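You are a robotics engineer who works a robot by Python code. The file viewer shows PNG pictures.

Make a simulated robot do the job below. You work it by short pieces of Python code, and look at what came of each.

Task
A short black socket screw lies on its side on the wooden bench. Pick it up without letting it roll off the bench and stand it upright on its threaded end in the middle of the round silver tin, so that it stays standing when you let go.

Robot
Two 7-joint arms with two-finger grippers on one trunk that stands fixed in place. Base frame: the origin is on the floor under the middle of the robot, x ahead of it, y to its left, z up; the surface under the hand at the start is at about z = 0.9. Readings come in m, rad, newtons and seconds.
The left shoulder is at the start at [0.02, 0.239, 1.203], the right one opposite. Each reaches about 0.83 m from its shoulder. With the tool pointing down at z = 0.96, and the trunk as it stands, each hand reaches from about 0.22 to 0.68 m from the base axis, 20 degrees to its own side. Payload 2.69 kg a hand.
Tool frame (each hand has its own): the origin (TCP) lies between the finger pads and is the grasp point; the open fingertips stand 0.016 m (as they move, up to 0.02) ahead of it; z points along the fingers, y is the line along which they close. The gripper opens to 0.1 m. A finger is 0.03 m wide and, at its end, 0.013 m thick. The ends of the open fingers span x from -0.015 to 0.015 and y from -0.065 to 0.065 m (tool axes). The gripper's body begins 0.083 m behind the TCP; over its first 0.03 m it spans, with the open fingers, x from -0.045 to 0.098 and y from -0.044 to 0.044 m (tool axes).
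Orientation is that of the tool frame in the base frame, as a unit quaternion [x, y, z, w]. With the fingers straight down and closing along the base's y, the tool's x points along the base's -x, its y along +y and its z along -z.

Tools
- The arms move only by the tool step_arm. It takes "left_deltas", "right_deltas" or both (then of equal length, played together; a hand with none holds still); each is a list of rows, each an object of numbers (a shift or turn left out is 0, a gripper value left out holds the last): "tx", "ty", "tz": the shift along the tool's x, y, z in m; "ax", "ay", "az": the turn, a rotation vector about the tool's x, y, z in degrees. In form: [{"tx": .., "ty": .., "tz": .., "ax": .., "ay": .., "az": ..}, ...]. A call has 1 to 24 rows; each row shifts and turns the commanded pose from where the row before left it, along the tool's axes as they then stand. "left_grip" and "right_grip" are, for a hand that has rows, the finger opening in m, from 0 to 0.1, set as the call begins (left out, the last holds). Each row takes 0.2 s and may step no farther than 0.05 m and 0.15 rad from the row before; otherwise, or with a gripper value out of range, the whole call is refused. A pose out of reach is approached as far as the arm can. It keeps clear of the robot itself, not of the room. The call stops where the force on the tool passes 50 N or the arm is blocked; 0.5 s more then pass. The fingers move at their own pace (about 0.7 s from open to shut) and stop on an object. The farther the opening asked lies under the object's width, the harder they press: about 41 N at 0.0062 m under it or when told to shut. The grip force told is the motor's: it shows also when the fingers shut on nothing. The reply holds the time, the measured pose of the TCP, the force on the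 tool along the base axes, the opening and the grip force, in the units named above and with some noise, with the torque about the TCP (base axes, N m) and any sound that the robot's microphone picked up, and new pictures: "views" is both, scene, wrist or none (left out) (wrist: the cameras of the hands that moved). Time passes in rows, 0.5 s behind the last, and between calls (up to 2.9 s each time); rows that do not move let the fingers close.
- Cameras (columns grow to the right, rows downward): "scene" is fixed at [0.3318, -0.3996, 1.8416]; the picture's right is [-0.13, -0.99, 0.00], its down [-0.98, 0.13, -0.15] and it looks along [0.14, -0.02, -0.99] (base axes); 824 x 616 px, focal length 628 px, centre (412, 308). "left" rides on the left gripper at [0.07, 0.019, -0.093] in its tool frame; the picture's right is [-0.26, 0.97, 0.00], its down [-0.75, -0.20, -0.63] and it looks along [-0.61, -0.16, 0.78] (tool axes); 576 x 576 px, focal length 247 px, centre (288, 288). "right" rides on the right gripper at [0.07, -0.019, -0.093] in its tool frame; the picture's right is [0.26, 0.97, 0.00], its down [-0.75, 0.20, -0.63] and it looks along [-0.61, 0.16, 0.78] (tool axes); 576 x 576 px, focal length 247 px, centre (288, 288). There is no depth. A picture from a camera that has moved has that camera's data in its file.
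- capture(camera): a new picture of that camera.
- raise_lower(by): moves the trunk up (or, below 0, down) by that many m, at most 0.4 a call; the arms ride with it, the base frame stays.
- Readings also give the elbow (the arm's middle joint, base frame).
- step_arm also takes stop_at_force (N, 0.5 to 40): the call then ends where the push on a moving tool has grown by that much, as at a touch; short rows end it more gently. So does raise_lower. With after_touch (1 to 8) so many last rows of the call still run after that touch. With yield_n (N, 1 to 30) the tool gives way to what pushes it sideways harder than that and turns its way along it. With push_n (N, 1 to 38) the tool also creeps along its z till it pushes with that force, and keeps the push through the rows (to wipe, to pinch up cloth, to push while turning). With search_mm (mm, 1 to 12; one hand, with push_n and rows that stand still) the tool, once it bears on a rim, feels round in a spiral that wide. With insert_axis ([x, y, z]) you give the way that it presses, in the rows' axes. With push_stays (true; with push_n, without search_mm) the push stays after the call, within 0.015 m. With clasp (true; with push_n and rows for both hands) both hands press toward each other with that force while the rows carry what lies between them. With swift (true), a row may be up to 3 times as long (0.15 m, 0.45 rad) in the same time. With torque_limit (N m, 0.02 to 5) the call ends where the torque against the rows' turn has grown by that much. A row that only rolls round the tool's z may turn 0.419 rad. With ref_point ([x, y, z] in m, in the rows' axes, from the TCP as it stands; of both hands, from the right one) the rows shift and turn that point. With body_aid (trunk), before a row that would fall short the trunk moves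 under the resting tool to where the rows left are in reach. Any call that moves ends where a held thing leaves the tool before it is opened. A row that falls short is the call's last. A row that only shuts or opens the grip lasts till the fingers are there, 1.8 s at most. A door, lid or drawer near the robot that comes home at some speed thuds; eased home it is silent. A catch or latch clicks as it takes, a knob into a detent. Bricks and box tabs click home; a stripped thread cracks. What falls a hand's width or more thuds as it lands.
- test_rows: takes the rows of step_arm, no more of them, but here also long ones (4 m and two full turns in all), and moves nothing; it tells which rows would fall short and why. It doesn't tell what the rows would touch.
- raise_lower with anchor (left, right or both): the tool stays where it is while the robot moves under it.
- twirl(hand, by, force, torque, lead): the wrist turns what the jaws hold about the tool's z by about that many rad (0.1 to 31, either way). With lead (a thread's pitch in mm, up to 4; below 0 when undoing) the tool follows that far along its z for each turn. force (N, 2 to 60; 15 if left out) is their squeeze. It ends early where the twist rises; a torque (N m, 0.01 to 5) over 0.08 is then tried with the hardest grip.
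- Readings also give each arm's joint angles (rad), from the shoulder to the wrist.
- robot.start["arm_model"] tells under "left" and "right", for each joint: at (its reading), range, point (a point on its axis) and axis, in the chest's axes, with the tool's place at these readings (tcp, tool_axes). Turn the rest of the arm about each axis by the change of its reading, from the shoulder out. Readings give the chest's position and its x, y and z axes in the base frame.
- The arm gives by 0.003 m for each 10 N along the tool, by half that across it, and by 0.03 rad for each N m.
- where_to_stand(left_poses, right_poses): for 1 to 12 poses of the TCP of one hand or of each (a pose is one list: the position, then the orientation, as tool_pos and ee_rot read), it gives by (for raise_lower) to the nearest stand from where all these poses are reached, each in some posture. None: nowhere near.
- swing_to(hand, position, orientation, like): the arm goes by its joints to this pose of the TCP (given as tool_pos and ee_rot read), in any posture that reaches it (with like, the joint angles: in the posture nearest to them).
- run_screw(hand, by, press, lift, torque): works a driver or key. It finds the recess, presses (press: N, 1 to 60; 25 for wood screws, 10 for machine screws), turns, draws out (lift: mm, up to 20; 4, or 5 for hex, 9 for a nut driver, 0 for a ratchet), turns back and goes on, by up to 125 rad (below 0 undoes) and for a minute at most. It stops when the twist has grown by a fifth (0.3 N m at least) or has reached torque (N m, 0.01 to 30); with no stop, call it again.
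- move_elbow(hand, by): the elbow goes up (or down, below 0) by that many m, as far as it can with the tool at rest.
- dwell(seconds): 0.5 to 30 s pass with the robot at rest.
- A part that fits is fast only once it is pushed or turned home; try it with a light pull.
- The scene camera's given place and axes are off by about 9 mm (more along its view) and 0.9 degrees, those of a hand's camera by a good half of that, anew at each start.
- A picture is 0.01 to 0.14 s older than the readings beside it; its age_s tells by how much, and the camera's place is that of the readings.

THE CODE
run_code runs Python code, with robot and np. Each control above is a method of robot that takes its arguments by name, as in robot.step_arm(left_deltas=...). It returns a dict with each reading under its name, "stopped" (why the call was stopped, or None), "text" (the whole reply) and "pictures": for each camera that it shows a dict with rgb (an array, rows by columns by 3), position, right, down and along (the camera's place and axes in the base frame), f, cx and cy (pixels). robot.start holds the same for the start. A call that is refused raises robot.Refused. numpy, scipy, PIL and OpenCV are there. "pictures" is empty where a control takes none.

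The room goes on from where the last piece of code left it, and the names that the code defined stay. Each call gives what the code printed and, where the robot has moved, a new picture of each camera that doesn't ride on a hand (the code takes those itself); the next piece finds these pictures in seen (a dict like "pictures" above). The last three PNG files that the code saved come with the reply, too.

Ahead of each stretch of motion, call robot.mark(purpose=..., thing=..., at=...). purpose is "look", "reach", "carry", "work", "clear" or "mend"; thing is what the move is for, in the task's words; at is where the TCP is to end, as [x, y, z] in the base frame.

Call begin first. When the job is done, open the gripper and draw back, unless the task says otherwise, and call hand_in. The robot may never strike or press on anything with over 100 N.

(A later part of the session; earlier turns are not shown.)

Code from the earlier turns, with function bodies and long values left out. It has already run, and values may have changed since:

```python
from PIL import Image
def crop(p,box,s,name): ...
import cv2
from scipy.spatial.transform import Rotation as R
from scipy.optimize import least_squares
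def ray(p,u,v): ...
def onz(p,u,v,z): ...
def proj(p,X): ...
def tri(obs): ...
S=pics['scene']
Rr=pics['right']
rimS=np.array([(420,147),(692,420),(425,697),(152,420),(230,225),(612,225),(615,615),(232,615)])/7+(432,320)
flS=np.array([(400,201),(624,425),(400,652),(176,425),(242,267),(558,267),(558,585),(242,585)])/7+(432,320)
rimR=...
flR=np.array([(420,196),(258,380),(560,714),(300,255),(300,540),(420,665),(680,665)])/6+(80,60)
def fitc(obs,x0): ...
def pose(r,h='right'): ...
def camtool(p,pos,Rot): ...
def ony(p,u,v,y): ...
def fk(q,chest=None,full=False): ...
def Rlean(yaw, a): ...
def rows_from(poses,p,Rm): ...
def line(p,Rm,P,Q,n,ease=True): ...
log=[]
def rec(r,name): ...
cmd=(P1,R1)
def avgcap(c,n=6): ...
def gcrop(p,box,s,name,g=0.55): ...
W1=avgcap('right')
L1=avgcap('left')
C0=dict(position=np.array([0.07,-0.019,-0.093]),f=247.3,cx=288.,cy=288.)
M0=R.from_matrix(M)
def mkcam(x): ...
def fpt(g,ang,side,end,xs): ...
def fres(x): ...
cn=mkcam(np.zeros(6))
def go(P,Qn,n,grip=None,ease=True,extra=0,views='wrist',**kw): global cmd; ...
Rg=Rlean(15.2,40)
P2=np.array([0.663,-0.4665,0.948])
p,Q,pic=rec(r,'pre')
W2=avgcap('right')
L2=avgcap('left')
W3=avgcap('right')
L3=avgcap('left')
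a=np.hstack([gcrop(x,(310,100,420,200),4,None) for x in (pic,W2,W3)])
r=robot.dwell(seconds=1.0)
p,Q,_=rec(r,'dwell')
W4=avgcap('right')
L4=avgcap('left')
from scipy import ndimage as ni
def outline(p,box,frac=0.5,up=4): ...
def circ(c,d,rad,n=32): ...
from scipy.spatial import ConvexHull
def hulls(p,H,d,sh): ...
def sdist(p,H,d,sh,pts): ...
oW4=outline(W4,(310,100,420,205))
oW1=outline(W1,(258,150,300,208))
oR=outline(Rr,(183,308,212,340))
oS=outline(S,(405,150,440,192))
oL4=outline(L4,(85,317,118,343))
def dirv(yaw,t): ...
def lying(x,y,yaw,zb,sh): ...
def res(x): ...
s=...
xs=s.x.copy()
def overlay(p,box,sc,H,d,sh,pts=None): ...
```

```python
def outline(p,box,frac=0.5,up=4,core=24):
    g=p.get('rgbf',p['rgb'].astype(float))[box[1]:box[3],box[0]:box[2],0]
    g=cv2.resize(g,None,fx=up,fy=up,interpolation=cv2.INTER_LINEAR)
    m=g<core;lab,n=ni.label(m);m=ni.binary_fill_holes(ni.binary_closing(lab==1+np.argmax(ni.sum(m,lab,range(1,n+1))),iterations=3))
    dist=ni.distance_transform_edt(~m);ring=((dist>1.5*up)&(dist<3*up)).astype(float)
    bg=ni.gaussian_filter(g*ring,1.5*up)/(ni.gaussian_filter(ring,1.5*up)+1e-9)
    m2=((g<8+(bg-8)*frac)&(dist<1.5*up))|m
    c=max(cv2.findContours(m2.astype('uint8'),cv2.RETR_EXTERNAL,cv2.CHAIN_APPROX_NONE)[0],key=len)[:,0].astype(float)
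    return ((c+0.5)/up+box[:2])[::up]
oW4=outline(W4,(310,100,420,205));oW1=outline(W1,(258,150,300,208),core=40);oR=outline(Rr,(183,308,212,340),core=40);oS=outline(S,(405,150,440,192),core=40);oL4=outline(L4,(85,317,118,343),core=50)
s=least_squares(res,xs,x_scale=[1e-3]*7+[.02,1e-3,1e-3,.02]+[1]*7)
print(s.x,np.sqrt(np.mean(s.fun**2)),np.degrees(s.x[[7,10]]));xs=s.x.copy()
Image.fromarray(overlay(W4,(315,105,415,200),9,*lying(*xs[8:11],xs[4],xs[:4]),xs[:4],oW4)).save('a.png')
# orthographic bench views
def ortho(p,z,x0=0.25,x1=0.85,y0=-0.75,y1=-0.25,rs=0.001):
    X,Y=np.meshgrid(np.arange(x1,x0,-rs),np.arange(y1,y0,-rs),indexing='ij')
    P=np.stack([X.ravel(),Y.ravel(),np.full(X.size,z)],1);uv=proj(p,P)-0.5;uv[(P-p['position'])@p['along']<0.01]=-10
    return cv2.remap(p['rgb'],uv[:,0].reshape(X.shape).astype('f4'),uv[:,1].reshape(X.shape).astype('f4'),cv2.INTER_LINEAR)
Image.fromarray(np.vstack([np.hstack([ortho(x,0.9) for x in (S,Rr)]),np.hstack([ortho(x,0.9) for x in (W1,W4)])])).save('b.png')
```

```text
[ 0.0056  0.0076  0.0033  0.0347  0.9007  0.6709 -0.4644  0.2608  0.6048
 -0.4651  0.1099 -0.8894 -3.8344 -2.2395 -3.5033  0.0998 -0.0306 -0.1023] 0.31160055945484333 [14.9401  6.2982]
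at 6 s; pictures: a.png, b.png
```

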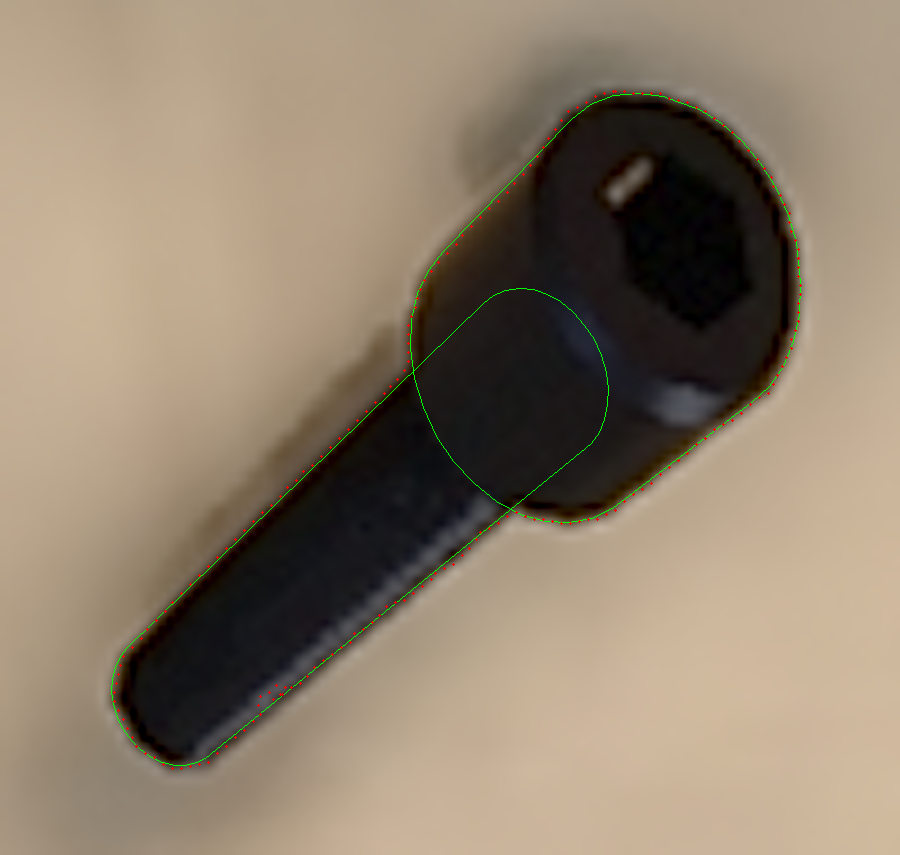

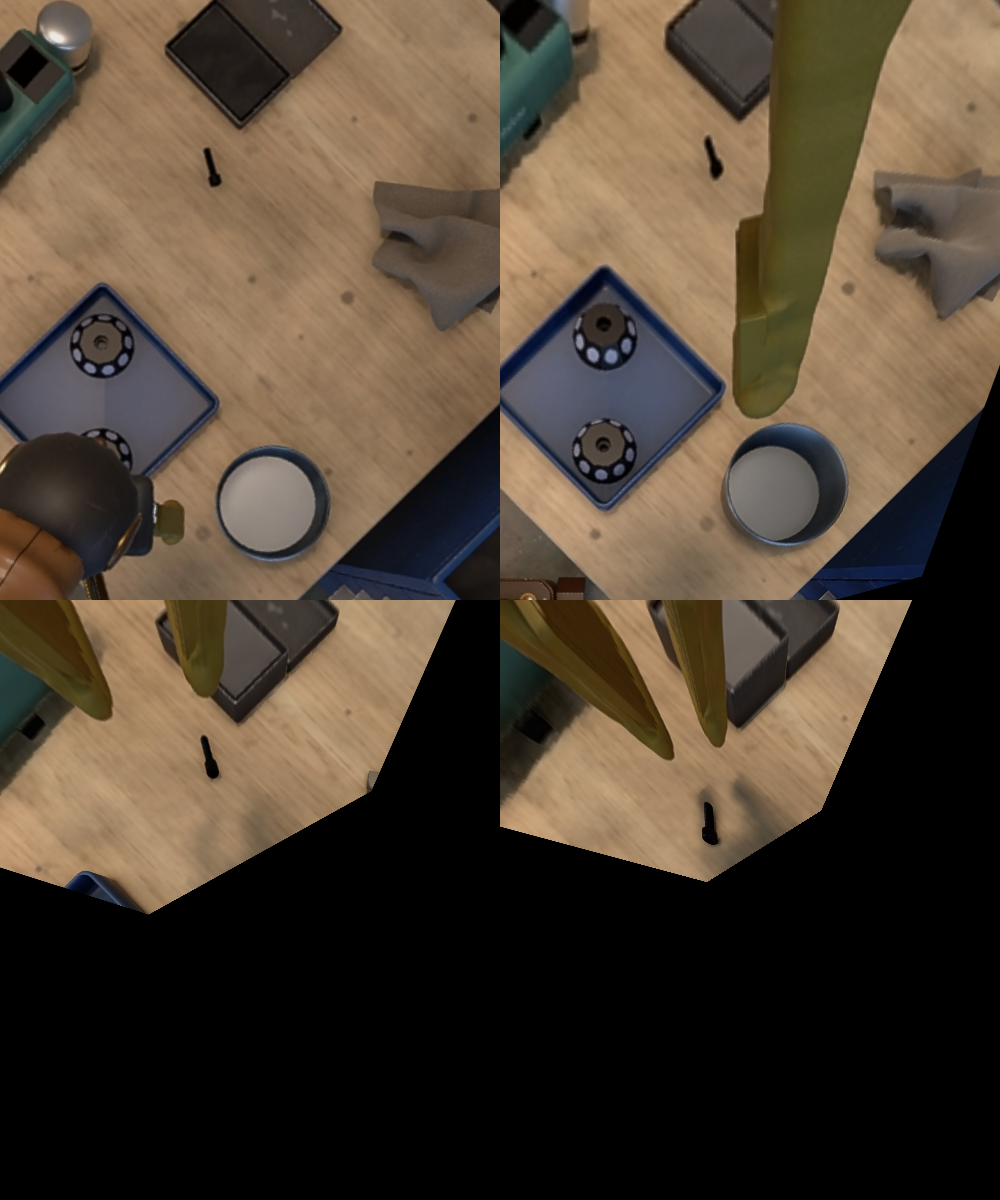

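```python
def adj(p,x):
    # x: shift (cam axes right,down,along) and rotvec (cam axes)
    M=np.array([p['right'],p['down'],p['along']]).T;M=R.from_matrix(M).as_matrix()
    M2=M@R.from_rotvec(x[3:6]).as_matrix();o=dict(p)
    o.update(position=p['position']+M@x[:3],right=M2[:,0],down=M2[:,1],along=M2[:,2]);return o
EX=dict(x0=0.15,x1=0.95,y0=-0.85,y1=0.1,rs=0.001)
def woodimg(p,z):
    o=ortho(p,z,**EX).astype('f4');rr,gg,bb=o[...,0]+1,o[...,1]+1,o[...,2]+1
    m=(rr>95)&(gg/rr>0.70)&(gg/rr<0.88)&(bb/rr>0.48)&(bb/rr<0.70)
    m=ni.binary_erosion(ni.binary_closing(m,iterations=2),iterations=4)
    g=np.log(o.mean(2)+1);mf=m.astype('f4')
    hp=ni.gaussian_filter(g,1.0)-ni.gaussian_filter(g*mf,5)/(ni.gaussian_filter(mf,5)+1e-6)
    return (hp*mf).astype('f4'),m
def matches(pa,pb,z,hs=20,sr=14,thr=0.6):
    A,ma=woodimg(pa,z);B,mb=woodimg(pb,z);out=[]
    for i in range(hs+sr,A.shape[0]-hs-sr,14):
        for j in range(hs+sr,A.shape[1]-hs-sr,14):
            if mb[i-hs:i+hs+1,j-hs:j+hs+1].mean()<0.93 or ma[i-hs:i+hs+1,j-hs:j+hs+1].mean()<0.85: continue
            c=cv2.matchTemplate(A[i-hs-sr:i+hs+sr+1,j-hs-sr:j+hs+sr+1],B[i-hs:i+hs+1,j-hs:j+hs+1],cv2.TM_CCOEFF_NORMED)
            a,b=np.unravel_index(c.argmax(),c.shape)
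            if c[a,b]<thr or min(a,b)==0 or max(a,b)==2*sr: continue
            gr=np.array([c[a+1,b]-c[a-1,b],c[a,b+1]-c[a,b-1]])/2
            xy=(c[a+1,b+1]+c[a-1,b-1]-c[a+1,b-1]-c[a-1,b+1])/4
            Hh=np.array([[c[a+1,b]+c[a-1,b]-2*c[a,b],xy],[xy,c[a,b+1]+c[a,b-1]-2*c[a,b]]])
            dl=-np.linalg.solve(Hh,gr)
            if np.abs(dl).max()>1: continue
            XB=np.array([EX['x1']-i*EX['rs'],EX['y1']-j*EX['rs'],z]);XA=XB-np.r_[(np.array([a,b])+dl-sr)*EX['rs'],0]
            out.append(np.r_[proj(pa,XA)[0],proj(pb,XB)[0],c[a,b]])
    return np.array(out).reshape(-1,5)
def onzv(p,uv,z):
    d=p['along']+np.outer((uv[:,0]-p['cx'])/p['f'],p['right'])+np.outer((uv[:,1]-p['cy'])/p['f'],p['down'])
    return p['position']+d*((z-p['position'][2])/d[:,2])[:,None]
prs=[('s',S,'r',Rr),('s',S,'r',W1),('s',S,'r',W4),('r',W1,'r',W4),('r',Rr,'r',W1),('s',S,'l',L1)]
MM=[matches(a,b,0.902) for _,a,_,b in prs];print([len(m) for m in MM])
IDX={'s':0,'r':6,'l':12}
def bres(x,split=False):
    r=[]
    for (ka,a,kb,b),m in zip(prs,MM):
        if len(m)==0: continue
        A=adj(a,x[IDX[ka]:IDX[ka]+6]);B=adj(b,x[IDX[kb]:IDX[kb]+6])
        e=(onzv(A,m[:,:2],x[18])-onzv(B,m[:,2:4],x[18]))[:,:2].ravel()
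        if split: print(ka,kb,len(m),np.median(np.abs(e))*1000)
        r.append(e/0.001)
    r+=[x[0:3]/0.006,x[3:6]/0.01,x[6:9]/0.0035,x[9:12]/0.006,x[12:15]/0.0035,x[15:18]/0.006]
    return np.concatenate(r)
s=least_squares(bres,np.r_[np.zeros(18),0.902],loss='soft_l1',x_scale=0.003);xb=s.x.copy()
print(xb);print(np.sqrt(np.diag(np.linalg.inv(s.jac.T@s.jac))));bres(xb,True)
print(adj(cn,xb[6:12]))
```

```text
[514, 284, 50, 83, 151, 235]
[-0.005  -0.0051  0.0072  0.0065 -0.0034 -0.0172  0.005   0.0044  0.0027
 -0.0007  0.009  -0.0014  0.0121 -0.0063 -0.002   0.0023  0.0013  0.002
  0.8967]
[0.0045 0.0016 0.0019 0.0018 0.0013 0.0004 0.0041 0.0006 0.0018 0.0006
 0.0003 0.0004 0.0038 0.0015 0.0006 0.0009 0.0014 0.0006 0.0009]
s r 514 0.14559520062357167
s r 284 0.2454748285711239
s r 50 0.31346573790619336
r r 83 0.18844564966688515
r r 151 0.20673658493491898
s l 235 0.1232094020340857
{'position': array([ 0.0664, -0.0128, -0.0937]), 'right': array([ 0.2651,  0.9642, -0.0052]), 'down': array([-0.7496,  0.2027, -0.6301]), 'along': array([-0.6065,  0.171 ,  0.7765]), 'f': 247.3, 'cx': 288.0, 'cy': 288.0}
at 6 s; pictures: none, as the robot has not moved
```

```python
cb=adj(cn,xb[6:12])
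def foutline(p,box,up=4):
    o=cv2.resize(p.get('rgbf',p['rgb'].astype(float))[box[1]:box[3],box[0]:box[2]],None,fx=up,fy=up,interpolation=cv2.INTER_LINEAR)
    g=o.mean(2);return g,o
# remap finger views to slope coordinates (dy/dz, dx/dz) in the tool frame, scaled for depth 0.106
def slopeview(p,c,yc,D=0.106,xr=(0.03,-0.03),half=0.03,rs=0.0001):
    X,Y=np.meshgrid(np.arange(xr[0],xr[1],-rs),np.arange(yc-half,yc+half,rs),indexing='ij')
    P=np.stack([X.ravel(),Y.ravel(),np.full(X.size,c['position'][2]+D)],1);uv=proj(c,P)-0.5
    a=cv2.remap(p['rgb'],uv[:,0].reshape(X.shape).astype('f4'),uv[:,1].reshape(X.shape).astype('f4'),cv2.INTER_CUBIC)
    a=(255*(a/255.)**0.6).astype('uint8')
    a[::50,::5]=(255,0,0);a[::5,::50]=(255,0,0)
    return a
Image.fromarray(np.vstack([np.hstack([slopeview(W4,cb,0),slopeview(W1,cb,0)]),np.hstack([slopeview(Rr,cb,-0.055)[:,:600],slopeview(Rr,cb,0.055)[:,:600]])])).save('a.png')
nearend={'0.1':[(1,1,(403.1,304.4)),(1,-1,(379.4,334.9)),(-1,1,(185.9,256.9)),(-1,-1,(185.9,300.3))],
'0.03':[(1,1,(354.6,293.9)),(1,-1,(334.6,327.9)),(-1,1,(247.4,271.9)),(-1,-1,(240.7,309))],
'0.02':[(1,1,(220+764/6,185+650/6)),(1,-1,(220+648/6,185+858/6)),(-1,1,(220+212/6,185+535/6)),(-1,-1,(220+163/6,185+762/6))]}
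for k,ob in nearend.items():
    f=lambda x:np.concatenate([proj(cb,[x[0]+xs_*0.0105,x[1]+sd*x[3],x[2]])[0]-px for sd,xs_,px in ob])
    s=least_squares(f,[0,0,-0.015,0.02]);print(k,s.x,np.round(s.fun,1))
```

```text
0.1 [ 0.0006  0.009  -0.0175  0.0441] [ 0.3 -0.2 -0.4  0.9  0.4  0.3 -0.4 -0.9]
0.03 [-0.0011  0.0096 -0.0157  0.0222] [-0.4  0.5  0.4 -0.5  0.6 -0.5 -0.7  0.5]
0.02 [ 0.      0.009  -0.0178  0.0187] [-0.2  0.3  0.2 -0.4  0.4 -0.2 -0.5  0.3]
at 6 s; pictures: a.png
```

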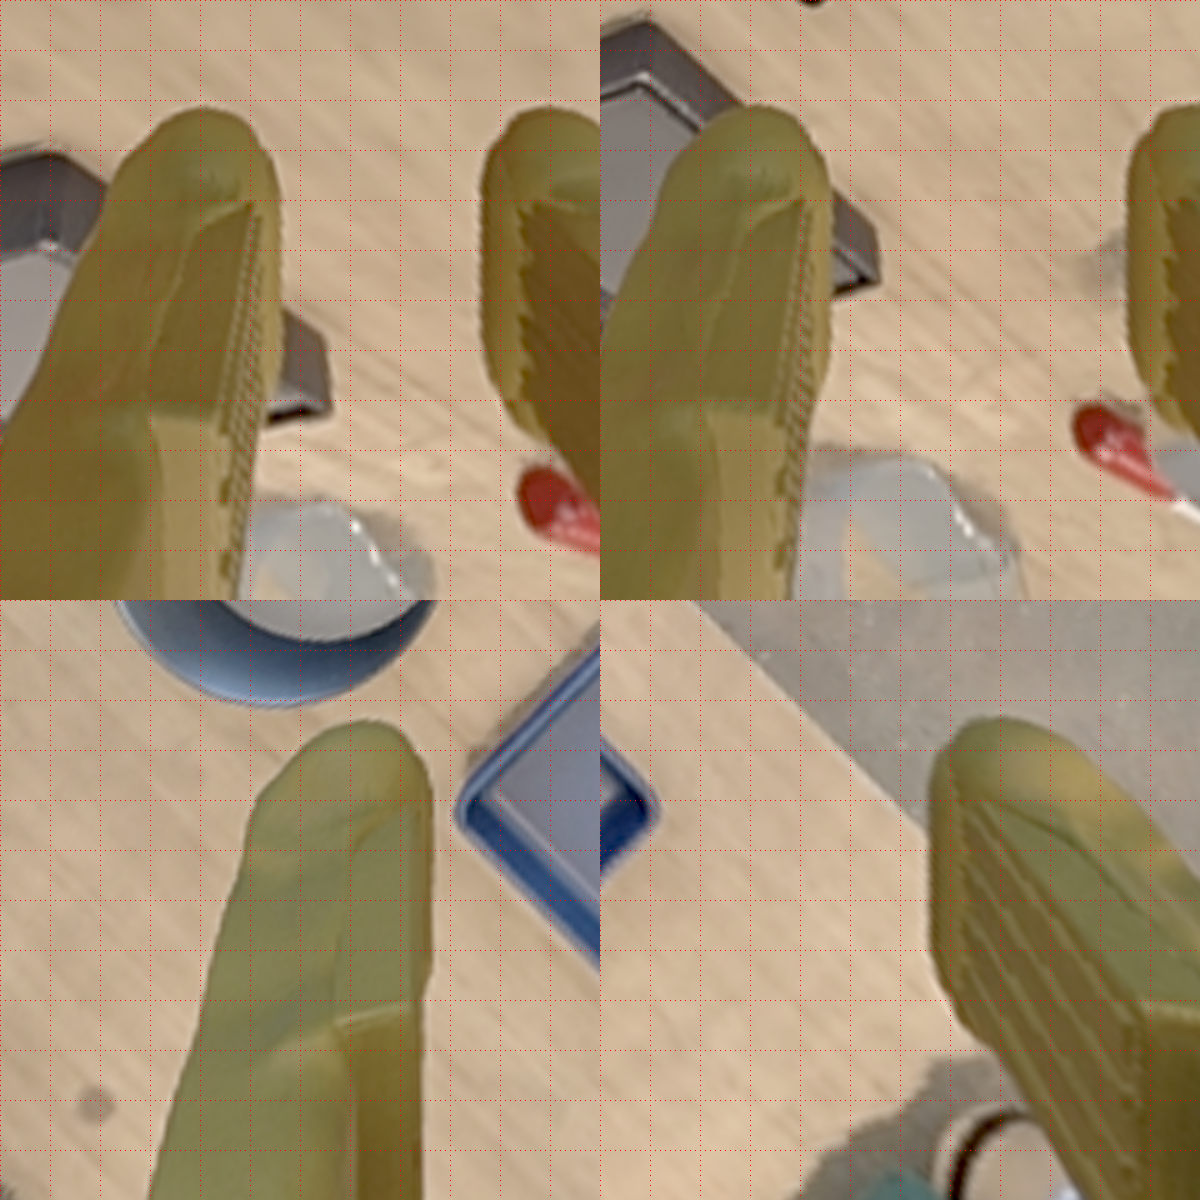

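```python
def bres2(x):
    c=adj(cn,x[6:12])
    return np.r_[bres(x),np.repeat((c['position']-[0.0635,-0.0208,-0.0915])/[0.002,0.0005,0.002],12)]
s=least_squares(bres2,xb,loss='soft_l1',x_scale=0.003);xb2=s.x.copy();print(xb2);bres(xb2,True)
cb2=adj(cn,xb2[6:12]);print(cb2)
cR=lambda p:adj(p,xb2[6:12]);cS=lambda p:adj(p,xb2[:6]);cL=lambda p:adj(p,xb2[12:18])
zb=xb2[18]
def res2(x):
    sh=x[:4]
    H0,d0=lying(*x[5:8],x[4],sh);H1,d1=lying(*x[8:11],x[4],sh)
    return np.r_[sdist(cR(W1),H0,d0,sh,oW1)-x[15],sdist(cR(Rr),H0,d0,sh,oR)-x[15],sdist(cS(S),H0,d0,sh,oS+x[11:13])-x[16],sdist(cR(W4),H1,d1,sh,oW4)-x[15],sdist(cL(L4),H1,d1,sh,oL4+x[13:15])-x[17],x[15:18],(x[4]-zb)/0.0002]
s=least_squares(res2,xs,x_scale=[1e-3]*7+[.02,1e-3,1e-3,.02]+[1]*7)
print(s.x,np.sqrt(np.mean(s.fun**2)),np.degrees(s.x[[7,10]]));xs2=s.x.copy()
sh=xs2[:4];H1,d1=lying(*xs2[8:11],xs2[4],sh);print(H1,d1)
Kt=cb2['position']+[-0.0544,0.0208,0.1055];print('contact in tool',Kt)
Rg=Rlean(np.degrees(xs2[10]),40)
Pg=H1+d1*sh[1]/2-Rg.apply(Kt);print('Pg',Pg)
print('camera at',Pg+Rg.apply([0.07,-0.019,-0.093]),'corner',Pg+Rg.apply([0.098,-0.019,-0.083]),Pg+Rg.apply([0.098,-0.019,-0.12]))
print('tray corners',tri([(cS(S),447.5,319),(cR(Rr),393/2,447/2)]),tri([(cS(S),362,250.5),(cR(Rr),518/2,592/2),(cR(W1),1045/2,308/2)]))
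print(fitc([(cS(S),rimS),(cR(Rr),rimR)],[.35,-.52,.94,.055]))
print(fitc([(cS(S),flS),(cR(Rr),flR)],[.35,-.52,.90,.05]))
```

```text
[ 0.0033 -0.0035  0.0052  0.0106 -0.0042 -0.0179 -0.0027  0.004   0.0003
 -0.0021  0.0093 -0.0022  0.0045 -0.0035 -0.0023  0.0015  0.0039  0.0011
  0.8981]
s r 514 0.1510814780136538
s r 284 0.2557629734548095
s r 50 0.3211323490686646
r r 83 0.2079352634370979
r r 151 0.2050702599487031
s l 235 0.1277954043262669
{'position': array([ 0.0661, -0.0207, -0.0953]), 'right': array([ 0.2659,  0.964 , -0.005 ]), 'down': array([-0.7485,  0.2032, -0.6312]), 'along': array([-0.6075,  0.1716,  0.7756]), 'f': 247.3, 'cx': 288.0, 'cy': 288.0}
[ 0.0063  0.0084  0.0038  0.0376  0.8982  0.6787 -0.4625  0.2707  0.6107
 -0.4614  0.1176 -0.1772  0.0377 -0.3932 -0.0436 -0.4218 -0.5092 -0.4696] 0.2545027335285055 [15.5109  6.7392]
[ 0.6107 -0.4614  0.9051] [ 0.9895  0.1169 -0.0854]
contact in tool [0.0117 0.0001 0.0102]
Pg [ 0.6172 -0.4607  0.9201]
camera at [ 0.5068 -0.4929  0.9464] corner [ 0.4919 -0.4946  0.9207] [ 0.4683 -0.4974  0.9491]
tray corners (array([ 0.4579, -0.4684,  0.9198]), [array([0.2, 0.1]), array([0.2, 0.1])]) (array([ 0.5752, -0.3517,  0.9175]), [array([-0.7,  0.4]), array([-0.5,  0.4]), array([ 0.1, -1.2])])
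(array([ 0.362 , -0.5199,  0.9386,  0.0552]), np.float64(0.0008259110624462412))
(array([ 0.3623, -0.5198,  0.9018,  0.0473]), np.float64(0.000658416904807807))
at 6 s; pictures: none, as the robot has not moved
```

```python
robot.mark(purpose='reach',thing='black socket screw',at=[float(x) for x in Pg])
P3=Pg+[0,-0.0007,0.014]
r=go(P3,Rg,4)
p,Q,pic=rec(r,'pre2')
print(p-P3,(Q*Rg.inv()).as_rotvec(degrees=True))
W5=avgcap('right');log[-1]['pic']=W5;L5=avgcap('left')
def toolpose(pic):
    Mw=R.from_matrix(np.array([pic['right'],pic['down'],pic['along']]).T);Qq=Mw*M0.inv()
    return pic['position']-Qq.apply(C0['position']),Qq
pt,Qt=toolpose(W5);print(pt-P3,(Qt*Rg.inv()).as_rotvec(degrees=True))
Image.fromarray(overlay(cR(W5),(230,160,370,300),7,H1,d1,sh)).save('a.png')
gcrop(L5,(20,300,160,410),8,'c.png')
```

```text
pre2 stopped: None pos [ 0.6177 -0.4595  0.9341] quat [-0.058   0.9372  0.023   0.3431] w 0.0201 ff 0.0 F [0.3, 0.5, 0.2] T [-0.02, 0.0, 0.0] q [2.086, 0.74, 0.169, 1.374, 0.239, -0.11, -1.086] elbow [0.2442, -0.4523, 1.2969] chest [0.0225, -0.0001, 1.2029]
[ 0.0005  0.0019 -0.    ] [ 0.2156 -0.1988  0.4141]
[-0.001   0.0028 -0.0004] [ 0.2699 -0.0938  0.4284]
at 8 s; pictures: scene, a.png, c.png
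```

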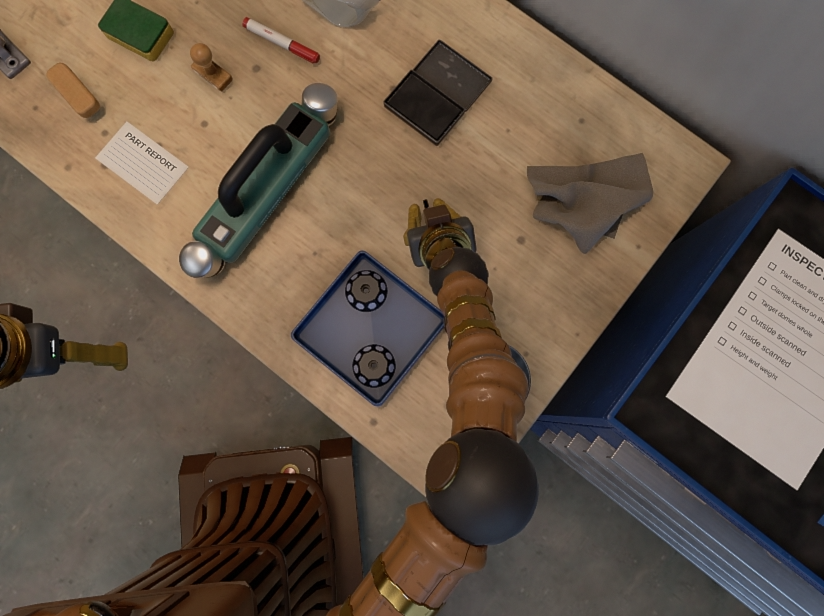

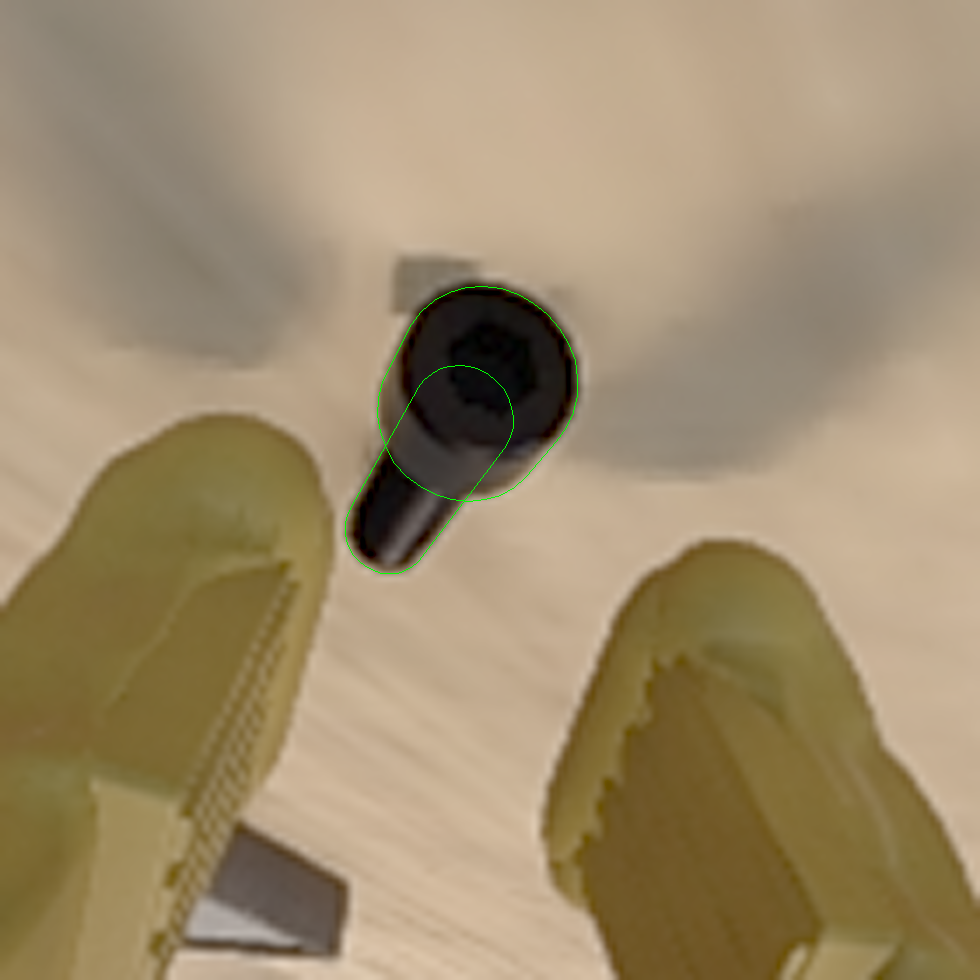

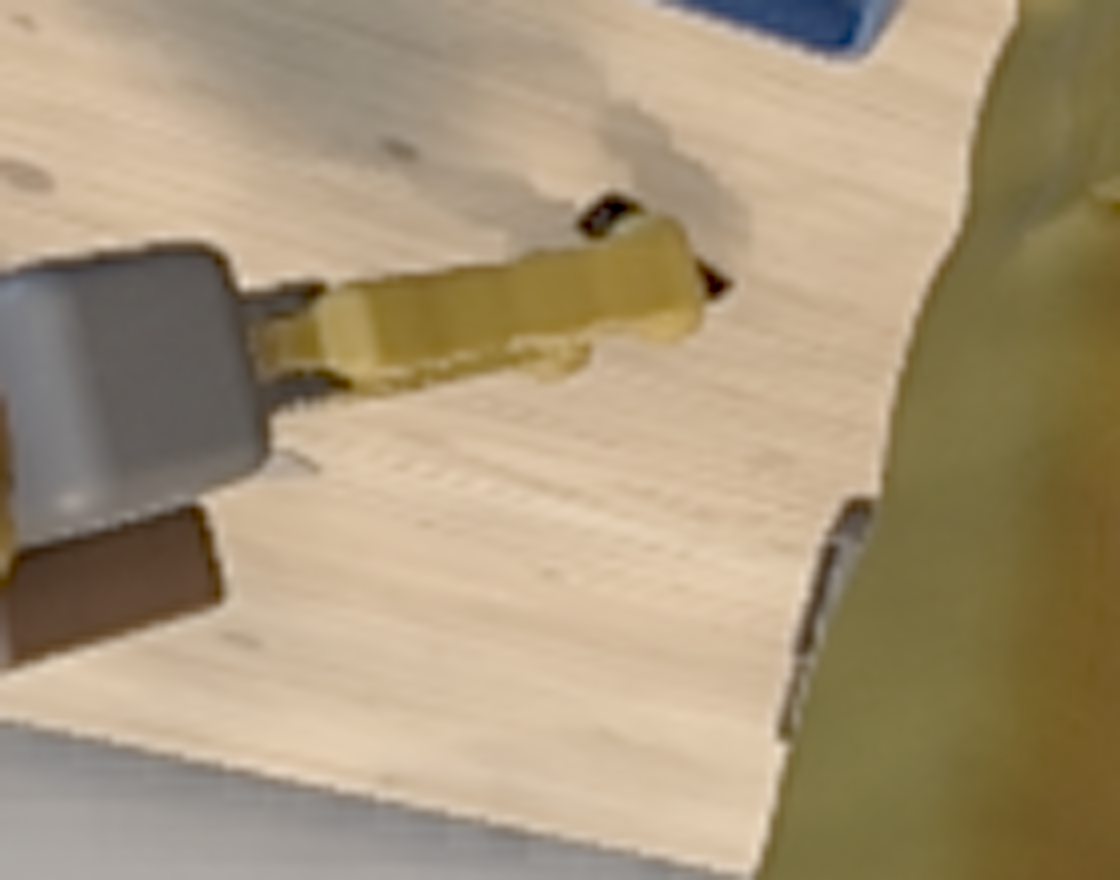

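```python
off=pt-P3;Rg_c=R.from_euler('z',-0.4,degrees=True)*Rg
Pc=Pg-off
poses=[(np.r_[(Pc[:2]+P3[:2])/2,Pc[2]+0.0095],Rg_c),(Pc+[0,0,0.0055],Rg_c),(Pc+[0,0,0.003],Rg_c)]+[(Pc+[0,0,0.002-0.0008*i],Rg_c) for i in range(7)]
r=robot.step_arm(right_deltas=rows_from(poses,*cmd),stop_at_force=2.5,views='wrist');print(r['text'])
cmd=poses[-1]
p,Q,pic=rec(r,'down')
W6=avgcap('right');log[-1]['pic']=W6;L6=avgcap('left')
pt,Qt=toolpose(W6);print(pt-Pg,(Qt*Rg.inv()).as_rotvec(degrees=True))
print('head centre in tool',Qt.inv().apply(H1+d1*sh[1]/2-pt),Kt,Qt.inv().apply(d1))
Image.fromarray(overlay(cR(W6),(230,180,370,320),7,H1,d1,sh)).save('a.png')
gcrop(L6,(20,300,160,410),8,'c.png')
```

```text
clock: 10.4
left_tool_pos: [0.4295, -0.0279, 1.145]
left_ee_rot: [-0.001, 1.0, 0.001, -0.001]
left_force: [-1.2, -0.9, 0.9]
left_wrist_torque: [0.0, 0.02, 0.03]
left_width: 0.1
left_finger_force: 0.2
left_joint angles: [2.098, 0.133, 1.381, 1.499, 2.084, 1.506, -1.84]
left_elbow: [0.3037, 0.2543, 1.3615]
right_tool_pos: [0.6175, -0.461, 0.9215]
right_ee_rot: [-0.053, 0.938, 0.018, 0.342]
right_force: [1.4, -1.3, 1.3]
right_wrist_torque: [0.04, -0.05, -0.02]
right_width: 0.0201
right_finger_force: 0.0
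right_joint angles: [2.046, 0.747, 0.195, 1.358, 0.236, -0.091, -1.089]
right_elbow: [0.2452, -0.4523, 1.2875]
right joints allow a turn about the tool's z of: [4.887, -3.142]
trunk travel left (down, up): [-0.43, 0.26]
chest position: [0.0225, 0.0, 1.2029]
chest axes: [[0.9998, 0.0, -0.0173], [0.0, 1.0, 0.0], [0.0173, 0.0, 0.9998]]
stopped in row 10 (right hand): the force on the tool changed by as much as was asked; the commanded pose now lies on the row's line, as far along as the tool got
down stopped: stopped in row 10 (right hand): the force on the tool changed by as much as was asked; the commanded pose now lies on the row's line, as far along as the tool got pos [ 0.6175 -0.461   0.9215] quat [-0.053  0.938  0.018  0.342] w 0.0201 ff 0.0 F [1.4, -1.3, 1.3] T [0.04, -0.05, -0.02] q [2.046, 0.747, 0.195, 1.358, 0.236, -0.091, -1.089] elbow [0.2452, -0.4523, 1.2875] chest [0.0225, 0.0, 1.2029]
[0.0004 0.0003 0.002 ] [-0.114  -0.108  -0.2081]
head centre in tool [ 0.0133 -0.0002  0.0114] [0.0117 0.0001 0.0102] [-0.7072  0.0038  0.707 ]
at 10 s; pictures: scene, a.png, c.png
```

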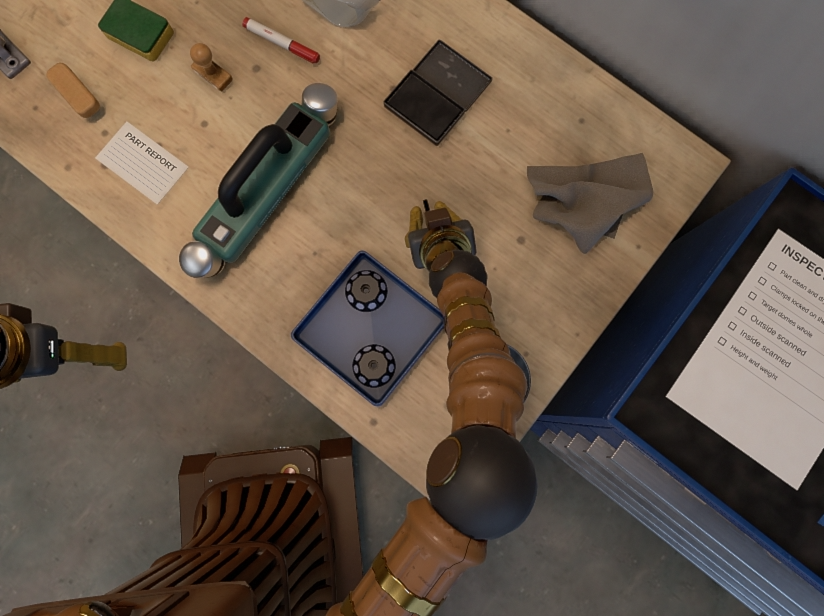

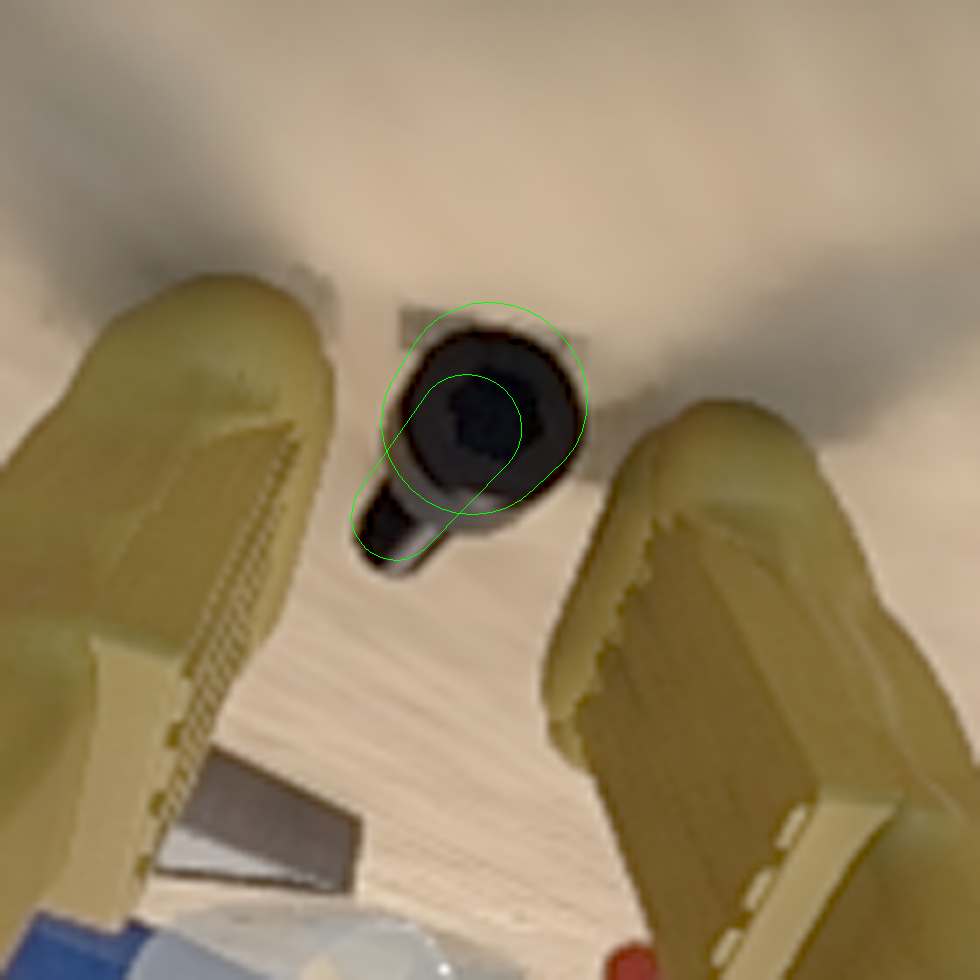

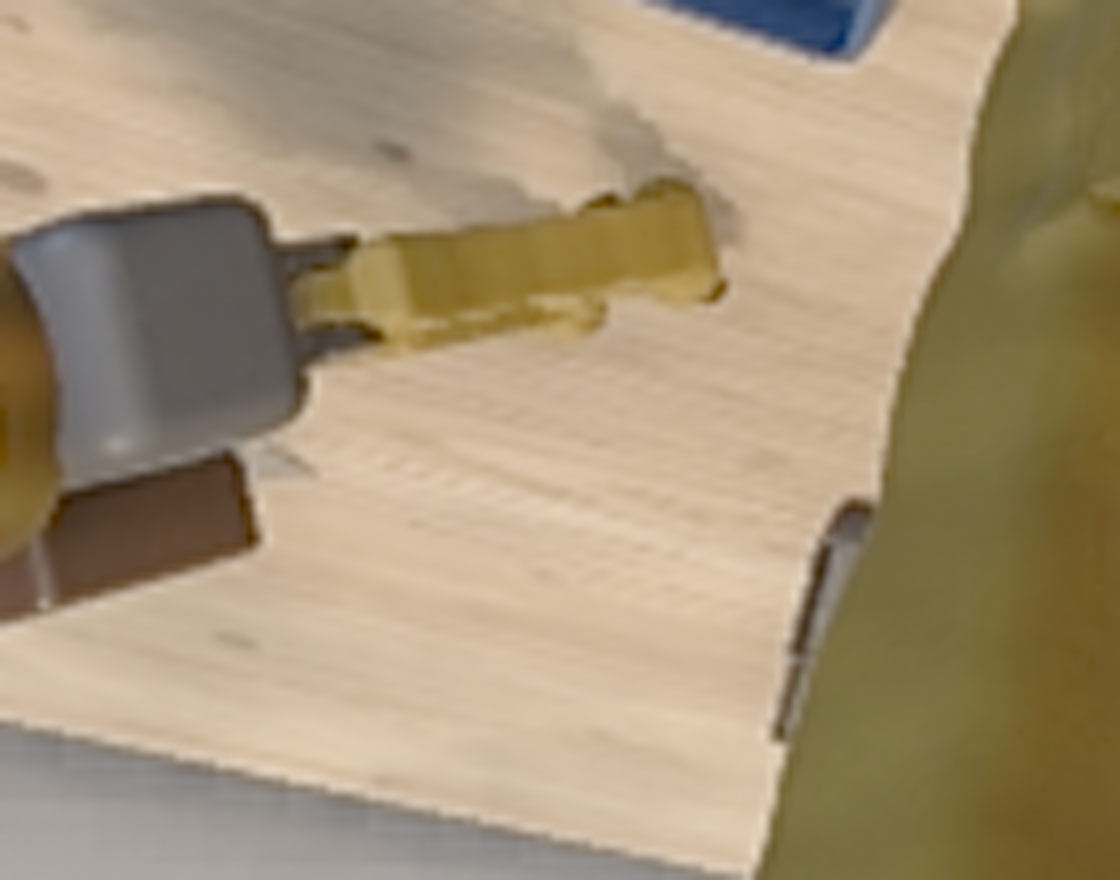

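```python
r=robot.step_arm(right_deltas=[{},{}],right_grip=0.008,views='wrist')
p,Q,pic=rec(r,'close');print(r['text'][-400:])
W7=avgcap('right');log[-1]['pic']=W7
pt,Qt=toolpose(W7);print(pt-Pg,(Qt*Rg.inv()).as_rotvec(degrees=True))
Image.fromarray(np.hstack([gcrop(x,(255,205,335,285),8,None) for x in (W6,W7)])).save('a.png')
```

```text
close stopped: None pos [ 0.6183 -0.4628  0.9201] quat [-0.054   0.9379  0.022   0.342 ] w 0.0118 ff 19.6 F [-0.4, -0.3, 0.2] T [0.0, 0.02, -0.02] q [2.044, 0.752, 0.199, 1.353, 0.234, -0.101, -1.093] elbow [0.2453, -0.4554, 1.2842] chest [0.0225, -0.0001, 1.2029]
2, -0.02]
right_width: 0.0118
right_finger_force: 19.6
right_joint angles: [2.044, 0.752, 0.199, 1.353, 0.234, -0.101, -1.093]
right_elbow: [0.2453, -0.4554, 1.2842]
right joints allow a turn about the tool's z of: [4.887, -3.142]
trunk travel left (down, up): [-0.43, 0.26]
chest position: [0.0225, -0.0001, 1.2029]
chest axes: [[0.9998, 0.0, -0.0174], [0.0, 1.0, 0.0001], [0.0174, -0.0001, 0.9998]]
[-0.0006 -0.0002  0.0014] [ 0.2815 -0.0721 -0.0521]
at 12 s; pictures: scene, a.png
```

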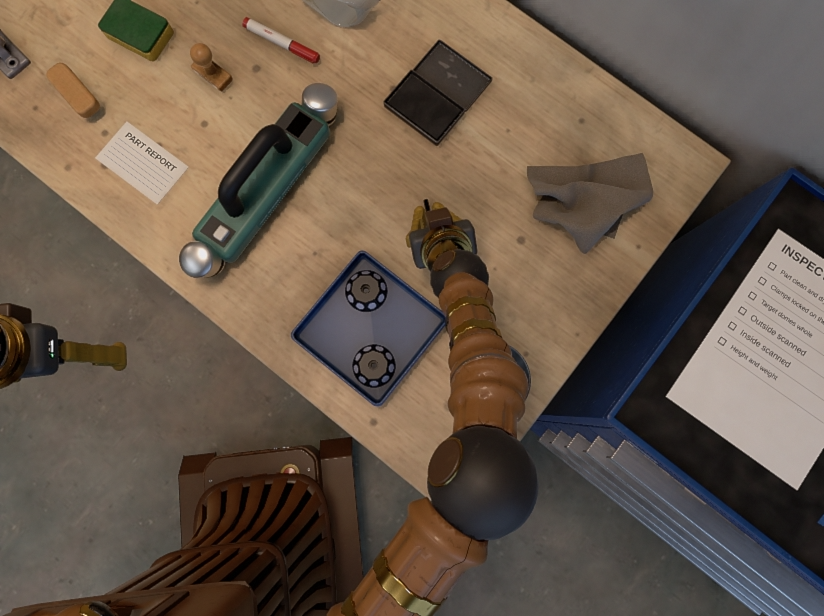

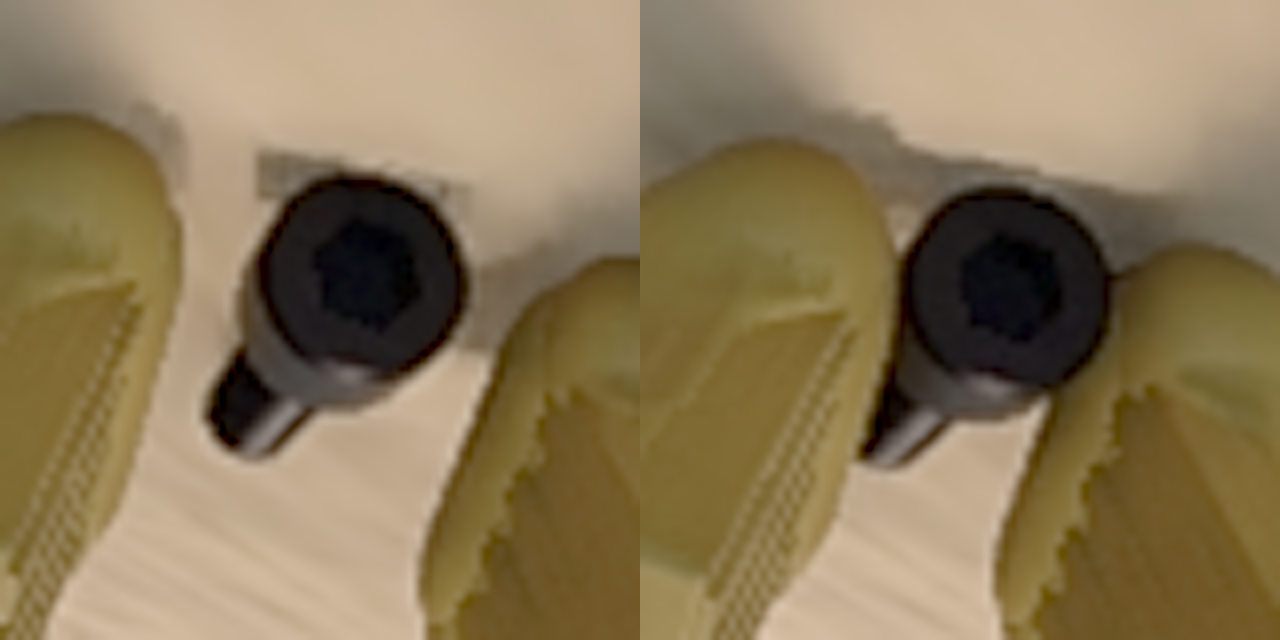

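```python
def edgefit(pic,H,d,sh,mask=None,iters=4,wy=0.0004,Kz=None,bias=-0.3,dprior=None):
    # fit screw pose (tool frame) to dark->bright edges; depth fixed by prior
    g=pic['rgbf'][...,0]
    x=np.r_[H,np.arctan2(-d[0],d[2]),np.arcsin(d[1])]
    dv=lambda x:np.array([-np.sin(x[3])*np.cos(x[4]),np.sin(x[4]),np.cos(x[3])*np.cos(x[4])])
    z0=H[2] if Kz is None else Kz
    for it in range(iters):
        hs=hulls(cb2,x[:3],dv(x),sh);pts=[]
        for k,h in enumerate(hs):
            V=h.points[h.vertices];V=np.vstack([V,V[:1]]);sl=np.r_[0,np.cumsum(np.linalg.norm(np.diff(V,axis=0),axis=1))]
            for t in np.arange(0,sl[-1],0.7):
                q=np.array([np.interp(t,sl,V[:,0]),np.interp(t,sl,V[:,1])]);o=hs[1-k]
                if (o.equations[:,:2]@q+o.equations[:,2]).max()<1.5: continue
                n=h.equations[(h.equations[:,:2]@q+h.equations[:,2]).argmax(),:2]
                ts=np.arange(-3,3.01,0.1);P=q+np.outer(ts,n)-0.5
                v=ni.map_coordinates(g,[P[:,1],P[:,0]],order=1);gr=ni.gaussian_filter1d(v,5,order=1,mode='nearest');j=gr.argmax()
                e=q+ts[j]*n
                if gr[j]*10>10 and 3<j<len(ts)-4 and (mask is None or mask(e)): pts.append(e)
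        pts=np.array(pts)
        s=least_squares(lambda x:np.r_[(sdist(cb2,x[:3],dv(x),sh,pts)-x[5])/0.3,(x[2]-z0)/0.0002,(x[5]-bias)/0.3],np.r_[x[:5],bias],x_scale=[1e-3]*3+[.02,.02,1],loss='soft_l1');x=s.x
    print('H',x[:3],'angles',np.degrees(x[3:5]),'bias',round(x[5],2),'rms',np.sqrt(np.mean(s.fun**2))*0.3,len(pts))
    return x[:3],dv(x),pts
Ht0=np.array([0.0117,0,0.0104])-np.array([-0.7072,0,0.707])*sh[1]/2;dt0=np.array([-0.7072,0,0.707])
nofinger=lambda e: onz(cb2,e[0],e[1],0.0107)[1]>-0.0049
f6=edgefit(W6,Ht0,dt0,sh);f6b=edgefit(W6,Ht0,dt0,sh,nofinger);f7=edgefit(W7,f6[0],f6[1],sh,nofinger)
Image.fromarray(np.hstack([overlay({**cb2,'rgbf':w['rgbf'],'rgb':w['rgb']},(265,215,325,275),11,f[0],f[1],sh,f[2]) for w,f in ((W6,f6),(W7,f7))])).save('a.png')
cmd=(Pc+[0,0,0.0005],Rg_c)
dt=f7[1];Kh=f7[0]+dt*sh[1]/2
def align(Qn,dt):
    dw=Qn.apply(dt);ax=np.cross(dw,[0,0,-1]);return R.from_rotvec(ax/np.linalg.norm(ax)*np.arctan2(np.linalg.norm(ax),-dw[2]))*Qn
Rp=align(Rlean(0,-45),dt)
TIN=np.array([0.362,-0.520])
K0=cmd[0]+cmd[1].apply(Kh);K3=np.r_[TIN,0.968];B=[K0,K0+[0,0,0.135],K3+[0,0,0.085],K3]
w=(Rp*cmd[1].inv()).as_rotvec();carry=[];n=20
for i in range(1,n+1):
    s=i/n;s=0.35*s+0.65*(3*s*s-2*s**3)
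    K=(1-s)**3*B[0]+3*s*(1-s)**2*B[1]+3*s*s*(1-s)*B[2]+s**3*B[3]
    u=np.clip((i-1)/(n-2),0,1);u=0.4*u+0.6*(3*u*u-2*u**3)
    Qn=R.from_rotvec(w*u)*cmd[1];P=K-Qn.apply(Kh);carry.append((P,Qn))
    print(i,'tip',P+Qn.apply(f7[0]+dt*sh[3]),'cam',P+Qn.apply([0.098,-0.019,-0.083]),'body',P+Qn.apply([-0.045,0,-0.083]))
rows=rows_from(carry,*cmd)
print(max(np.linalg.norm([q['tx'],q['ty'],q['tz']]) for q in rows),max(np.linalg.norm([q['ax'],q['ay'],q['az']]) for q in rows))
print(robot.test_rows(right_deltas=rows)['text'])
```

```text
H [ 0.0153 -0.      0.0074] angles [45.1886  0.6241] bias -0.06 rms 0.34117458279574003 146
H [ 0.0152 -0.0001  0.0074] angles [44.9713  0.5756] bias 0.11 rms 0.38492104084015477 99
H [0.0146 0.0005 0.0073] angles [45.2789 -0.4268] bias 0.07 rms 0.8512664121000582 103
1 tip [ 0.6487 -0.46    0.9118] cam [ 0.4923 -0.4967  0.9304] body [ 0.5991 -0.4657  1.0223]
2 tip [ 0.6469 -0.4604  0.9221] cam [ 0.4913 -0.4967  0.9472] body [ 0.6018 -0.4658  1.0346]
3 tip [ 0.6426 -0.4614  0.9339] cam [ 0.4886 -0.4972  0.9677] body [ 0.6039 -0.4664  1.0487]
4 tip [ 0.6351 -0.4632  0.9463] cam [ 0.4836 -0.4982  0.9907] body [ 0.6043 -0.4675  1.0636]
5 tip [ 0.6237 -0.4657  0.9585] cam [ 0.476  -0.4999  1.015 ] body [ 0.6023 -0.4695  1.0779]
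6 tip [ 0.608  -0.4692  0.9698] cam [ 0.4658 -0.5023  1.0393] body [ 0.5973 -0.4724  1.0906]
7 tip [ 0.5883 -0.4735  0.9794] cam [ 0.4533 -0.5055  1.0624] body [ 0.5892 -0.4761  1.1007]
8 tip [ 0.565  -0.4786  0.987 ] cam [ 0.4389 -0.5093  1.0834] body [ 0.5782 -0.4805  1.1076]
9 tip [ 0.5391 -0.4841  0.9922] cam [ 0.4236 -0.5136  1.1015] body [ 0.5648 -0.4856  1.1107]
10 tip [ 0.5116 -0.49    0.9948] cam [ 0.4083 -0.5182  1.1159] body [ 0.5498 -0.491   1.1098]
11 tip [ 0.4838 -0.4959  0.9947] cam [ 0.3939 -0.5228  1.1264] body [ 0.5341 -0.4965  1.1051]
12 tip [ 0.4571 -0.5014  0.9922] cam [ 0.3814 -0.5271  1.1328] body [ 0.5187 -0.5018  1.0967]
13 tip [ 0.4326 -0.5065  0.9875] cam [ 0.3714 -0.531   1.1352] body [ 0.5045 -0.5067  1.0852]
14 tip [ 0.4113 -0.5108  0.981 ] cam [ 0.3644 -0.5343  1.134 ] body [ 0.4923 -0.511   1.0713]
15 tip [ 0.3939 -0.5142  0.9732] cam [ 0.3607 -0.5368  1.1298] body [ 0.4825 -0.5144  1.0559]
16 tip [ 0.3806 -0.5168  0.9645] cam [ 0.3598 -0.5386  1.1234] body [ 0.4755 -0.5171  1.04  ]
17 tip [ 0.3713 -0.5185  0.9557] cam [ 0.3613 -0.5397  1.1157] body [ 0.4712 -0.5189  1.0245]
18 tip [ 0.3655 -0.5195  0.9473] cam [ 0.3644 -0.5402  1.1077] body [ 0.469  -0.52    1.0105]
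19 tip [ 0.3624 -0.5199  0.9401] cam [ 0.3678 -0.5403  1.1004] body [ 0.4684 -0.5206  0.9989]
20 tip [ 0.362  -0.52    0.9346] cam [ 0.3674 -0.5404  1.0949] body [ 0.4681 -0.5207  0.9934]
0.024878387679751802 6.1535538403794146
every row is in reach
at 12 s; pictures: scene, a.png
```

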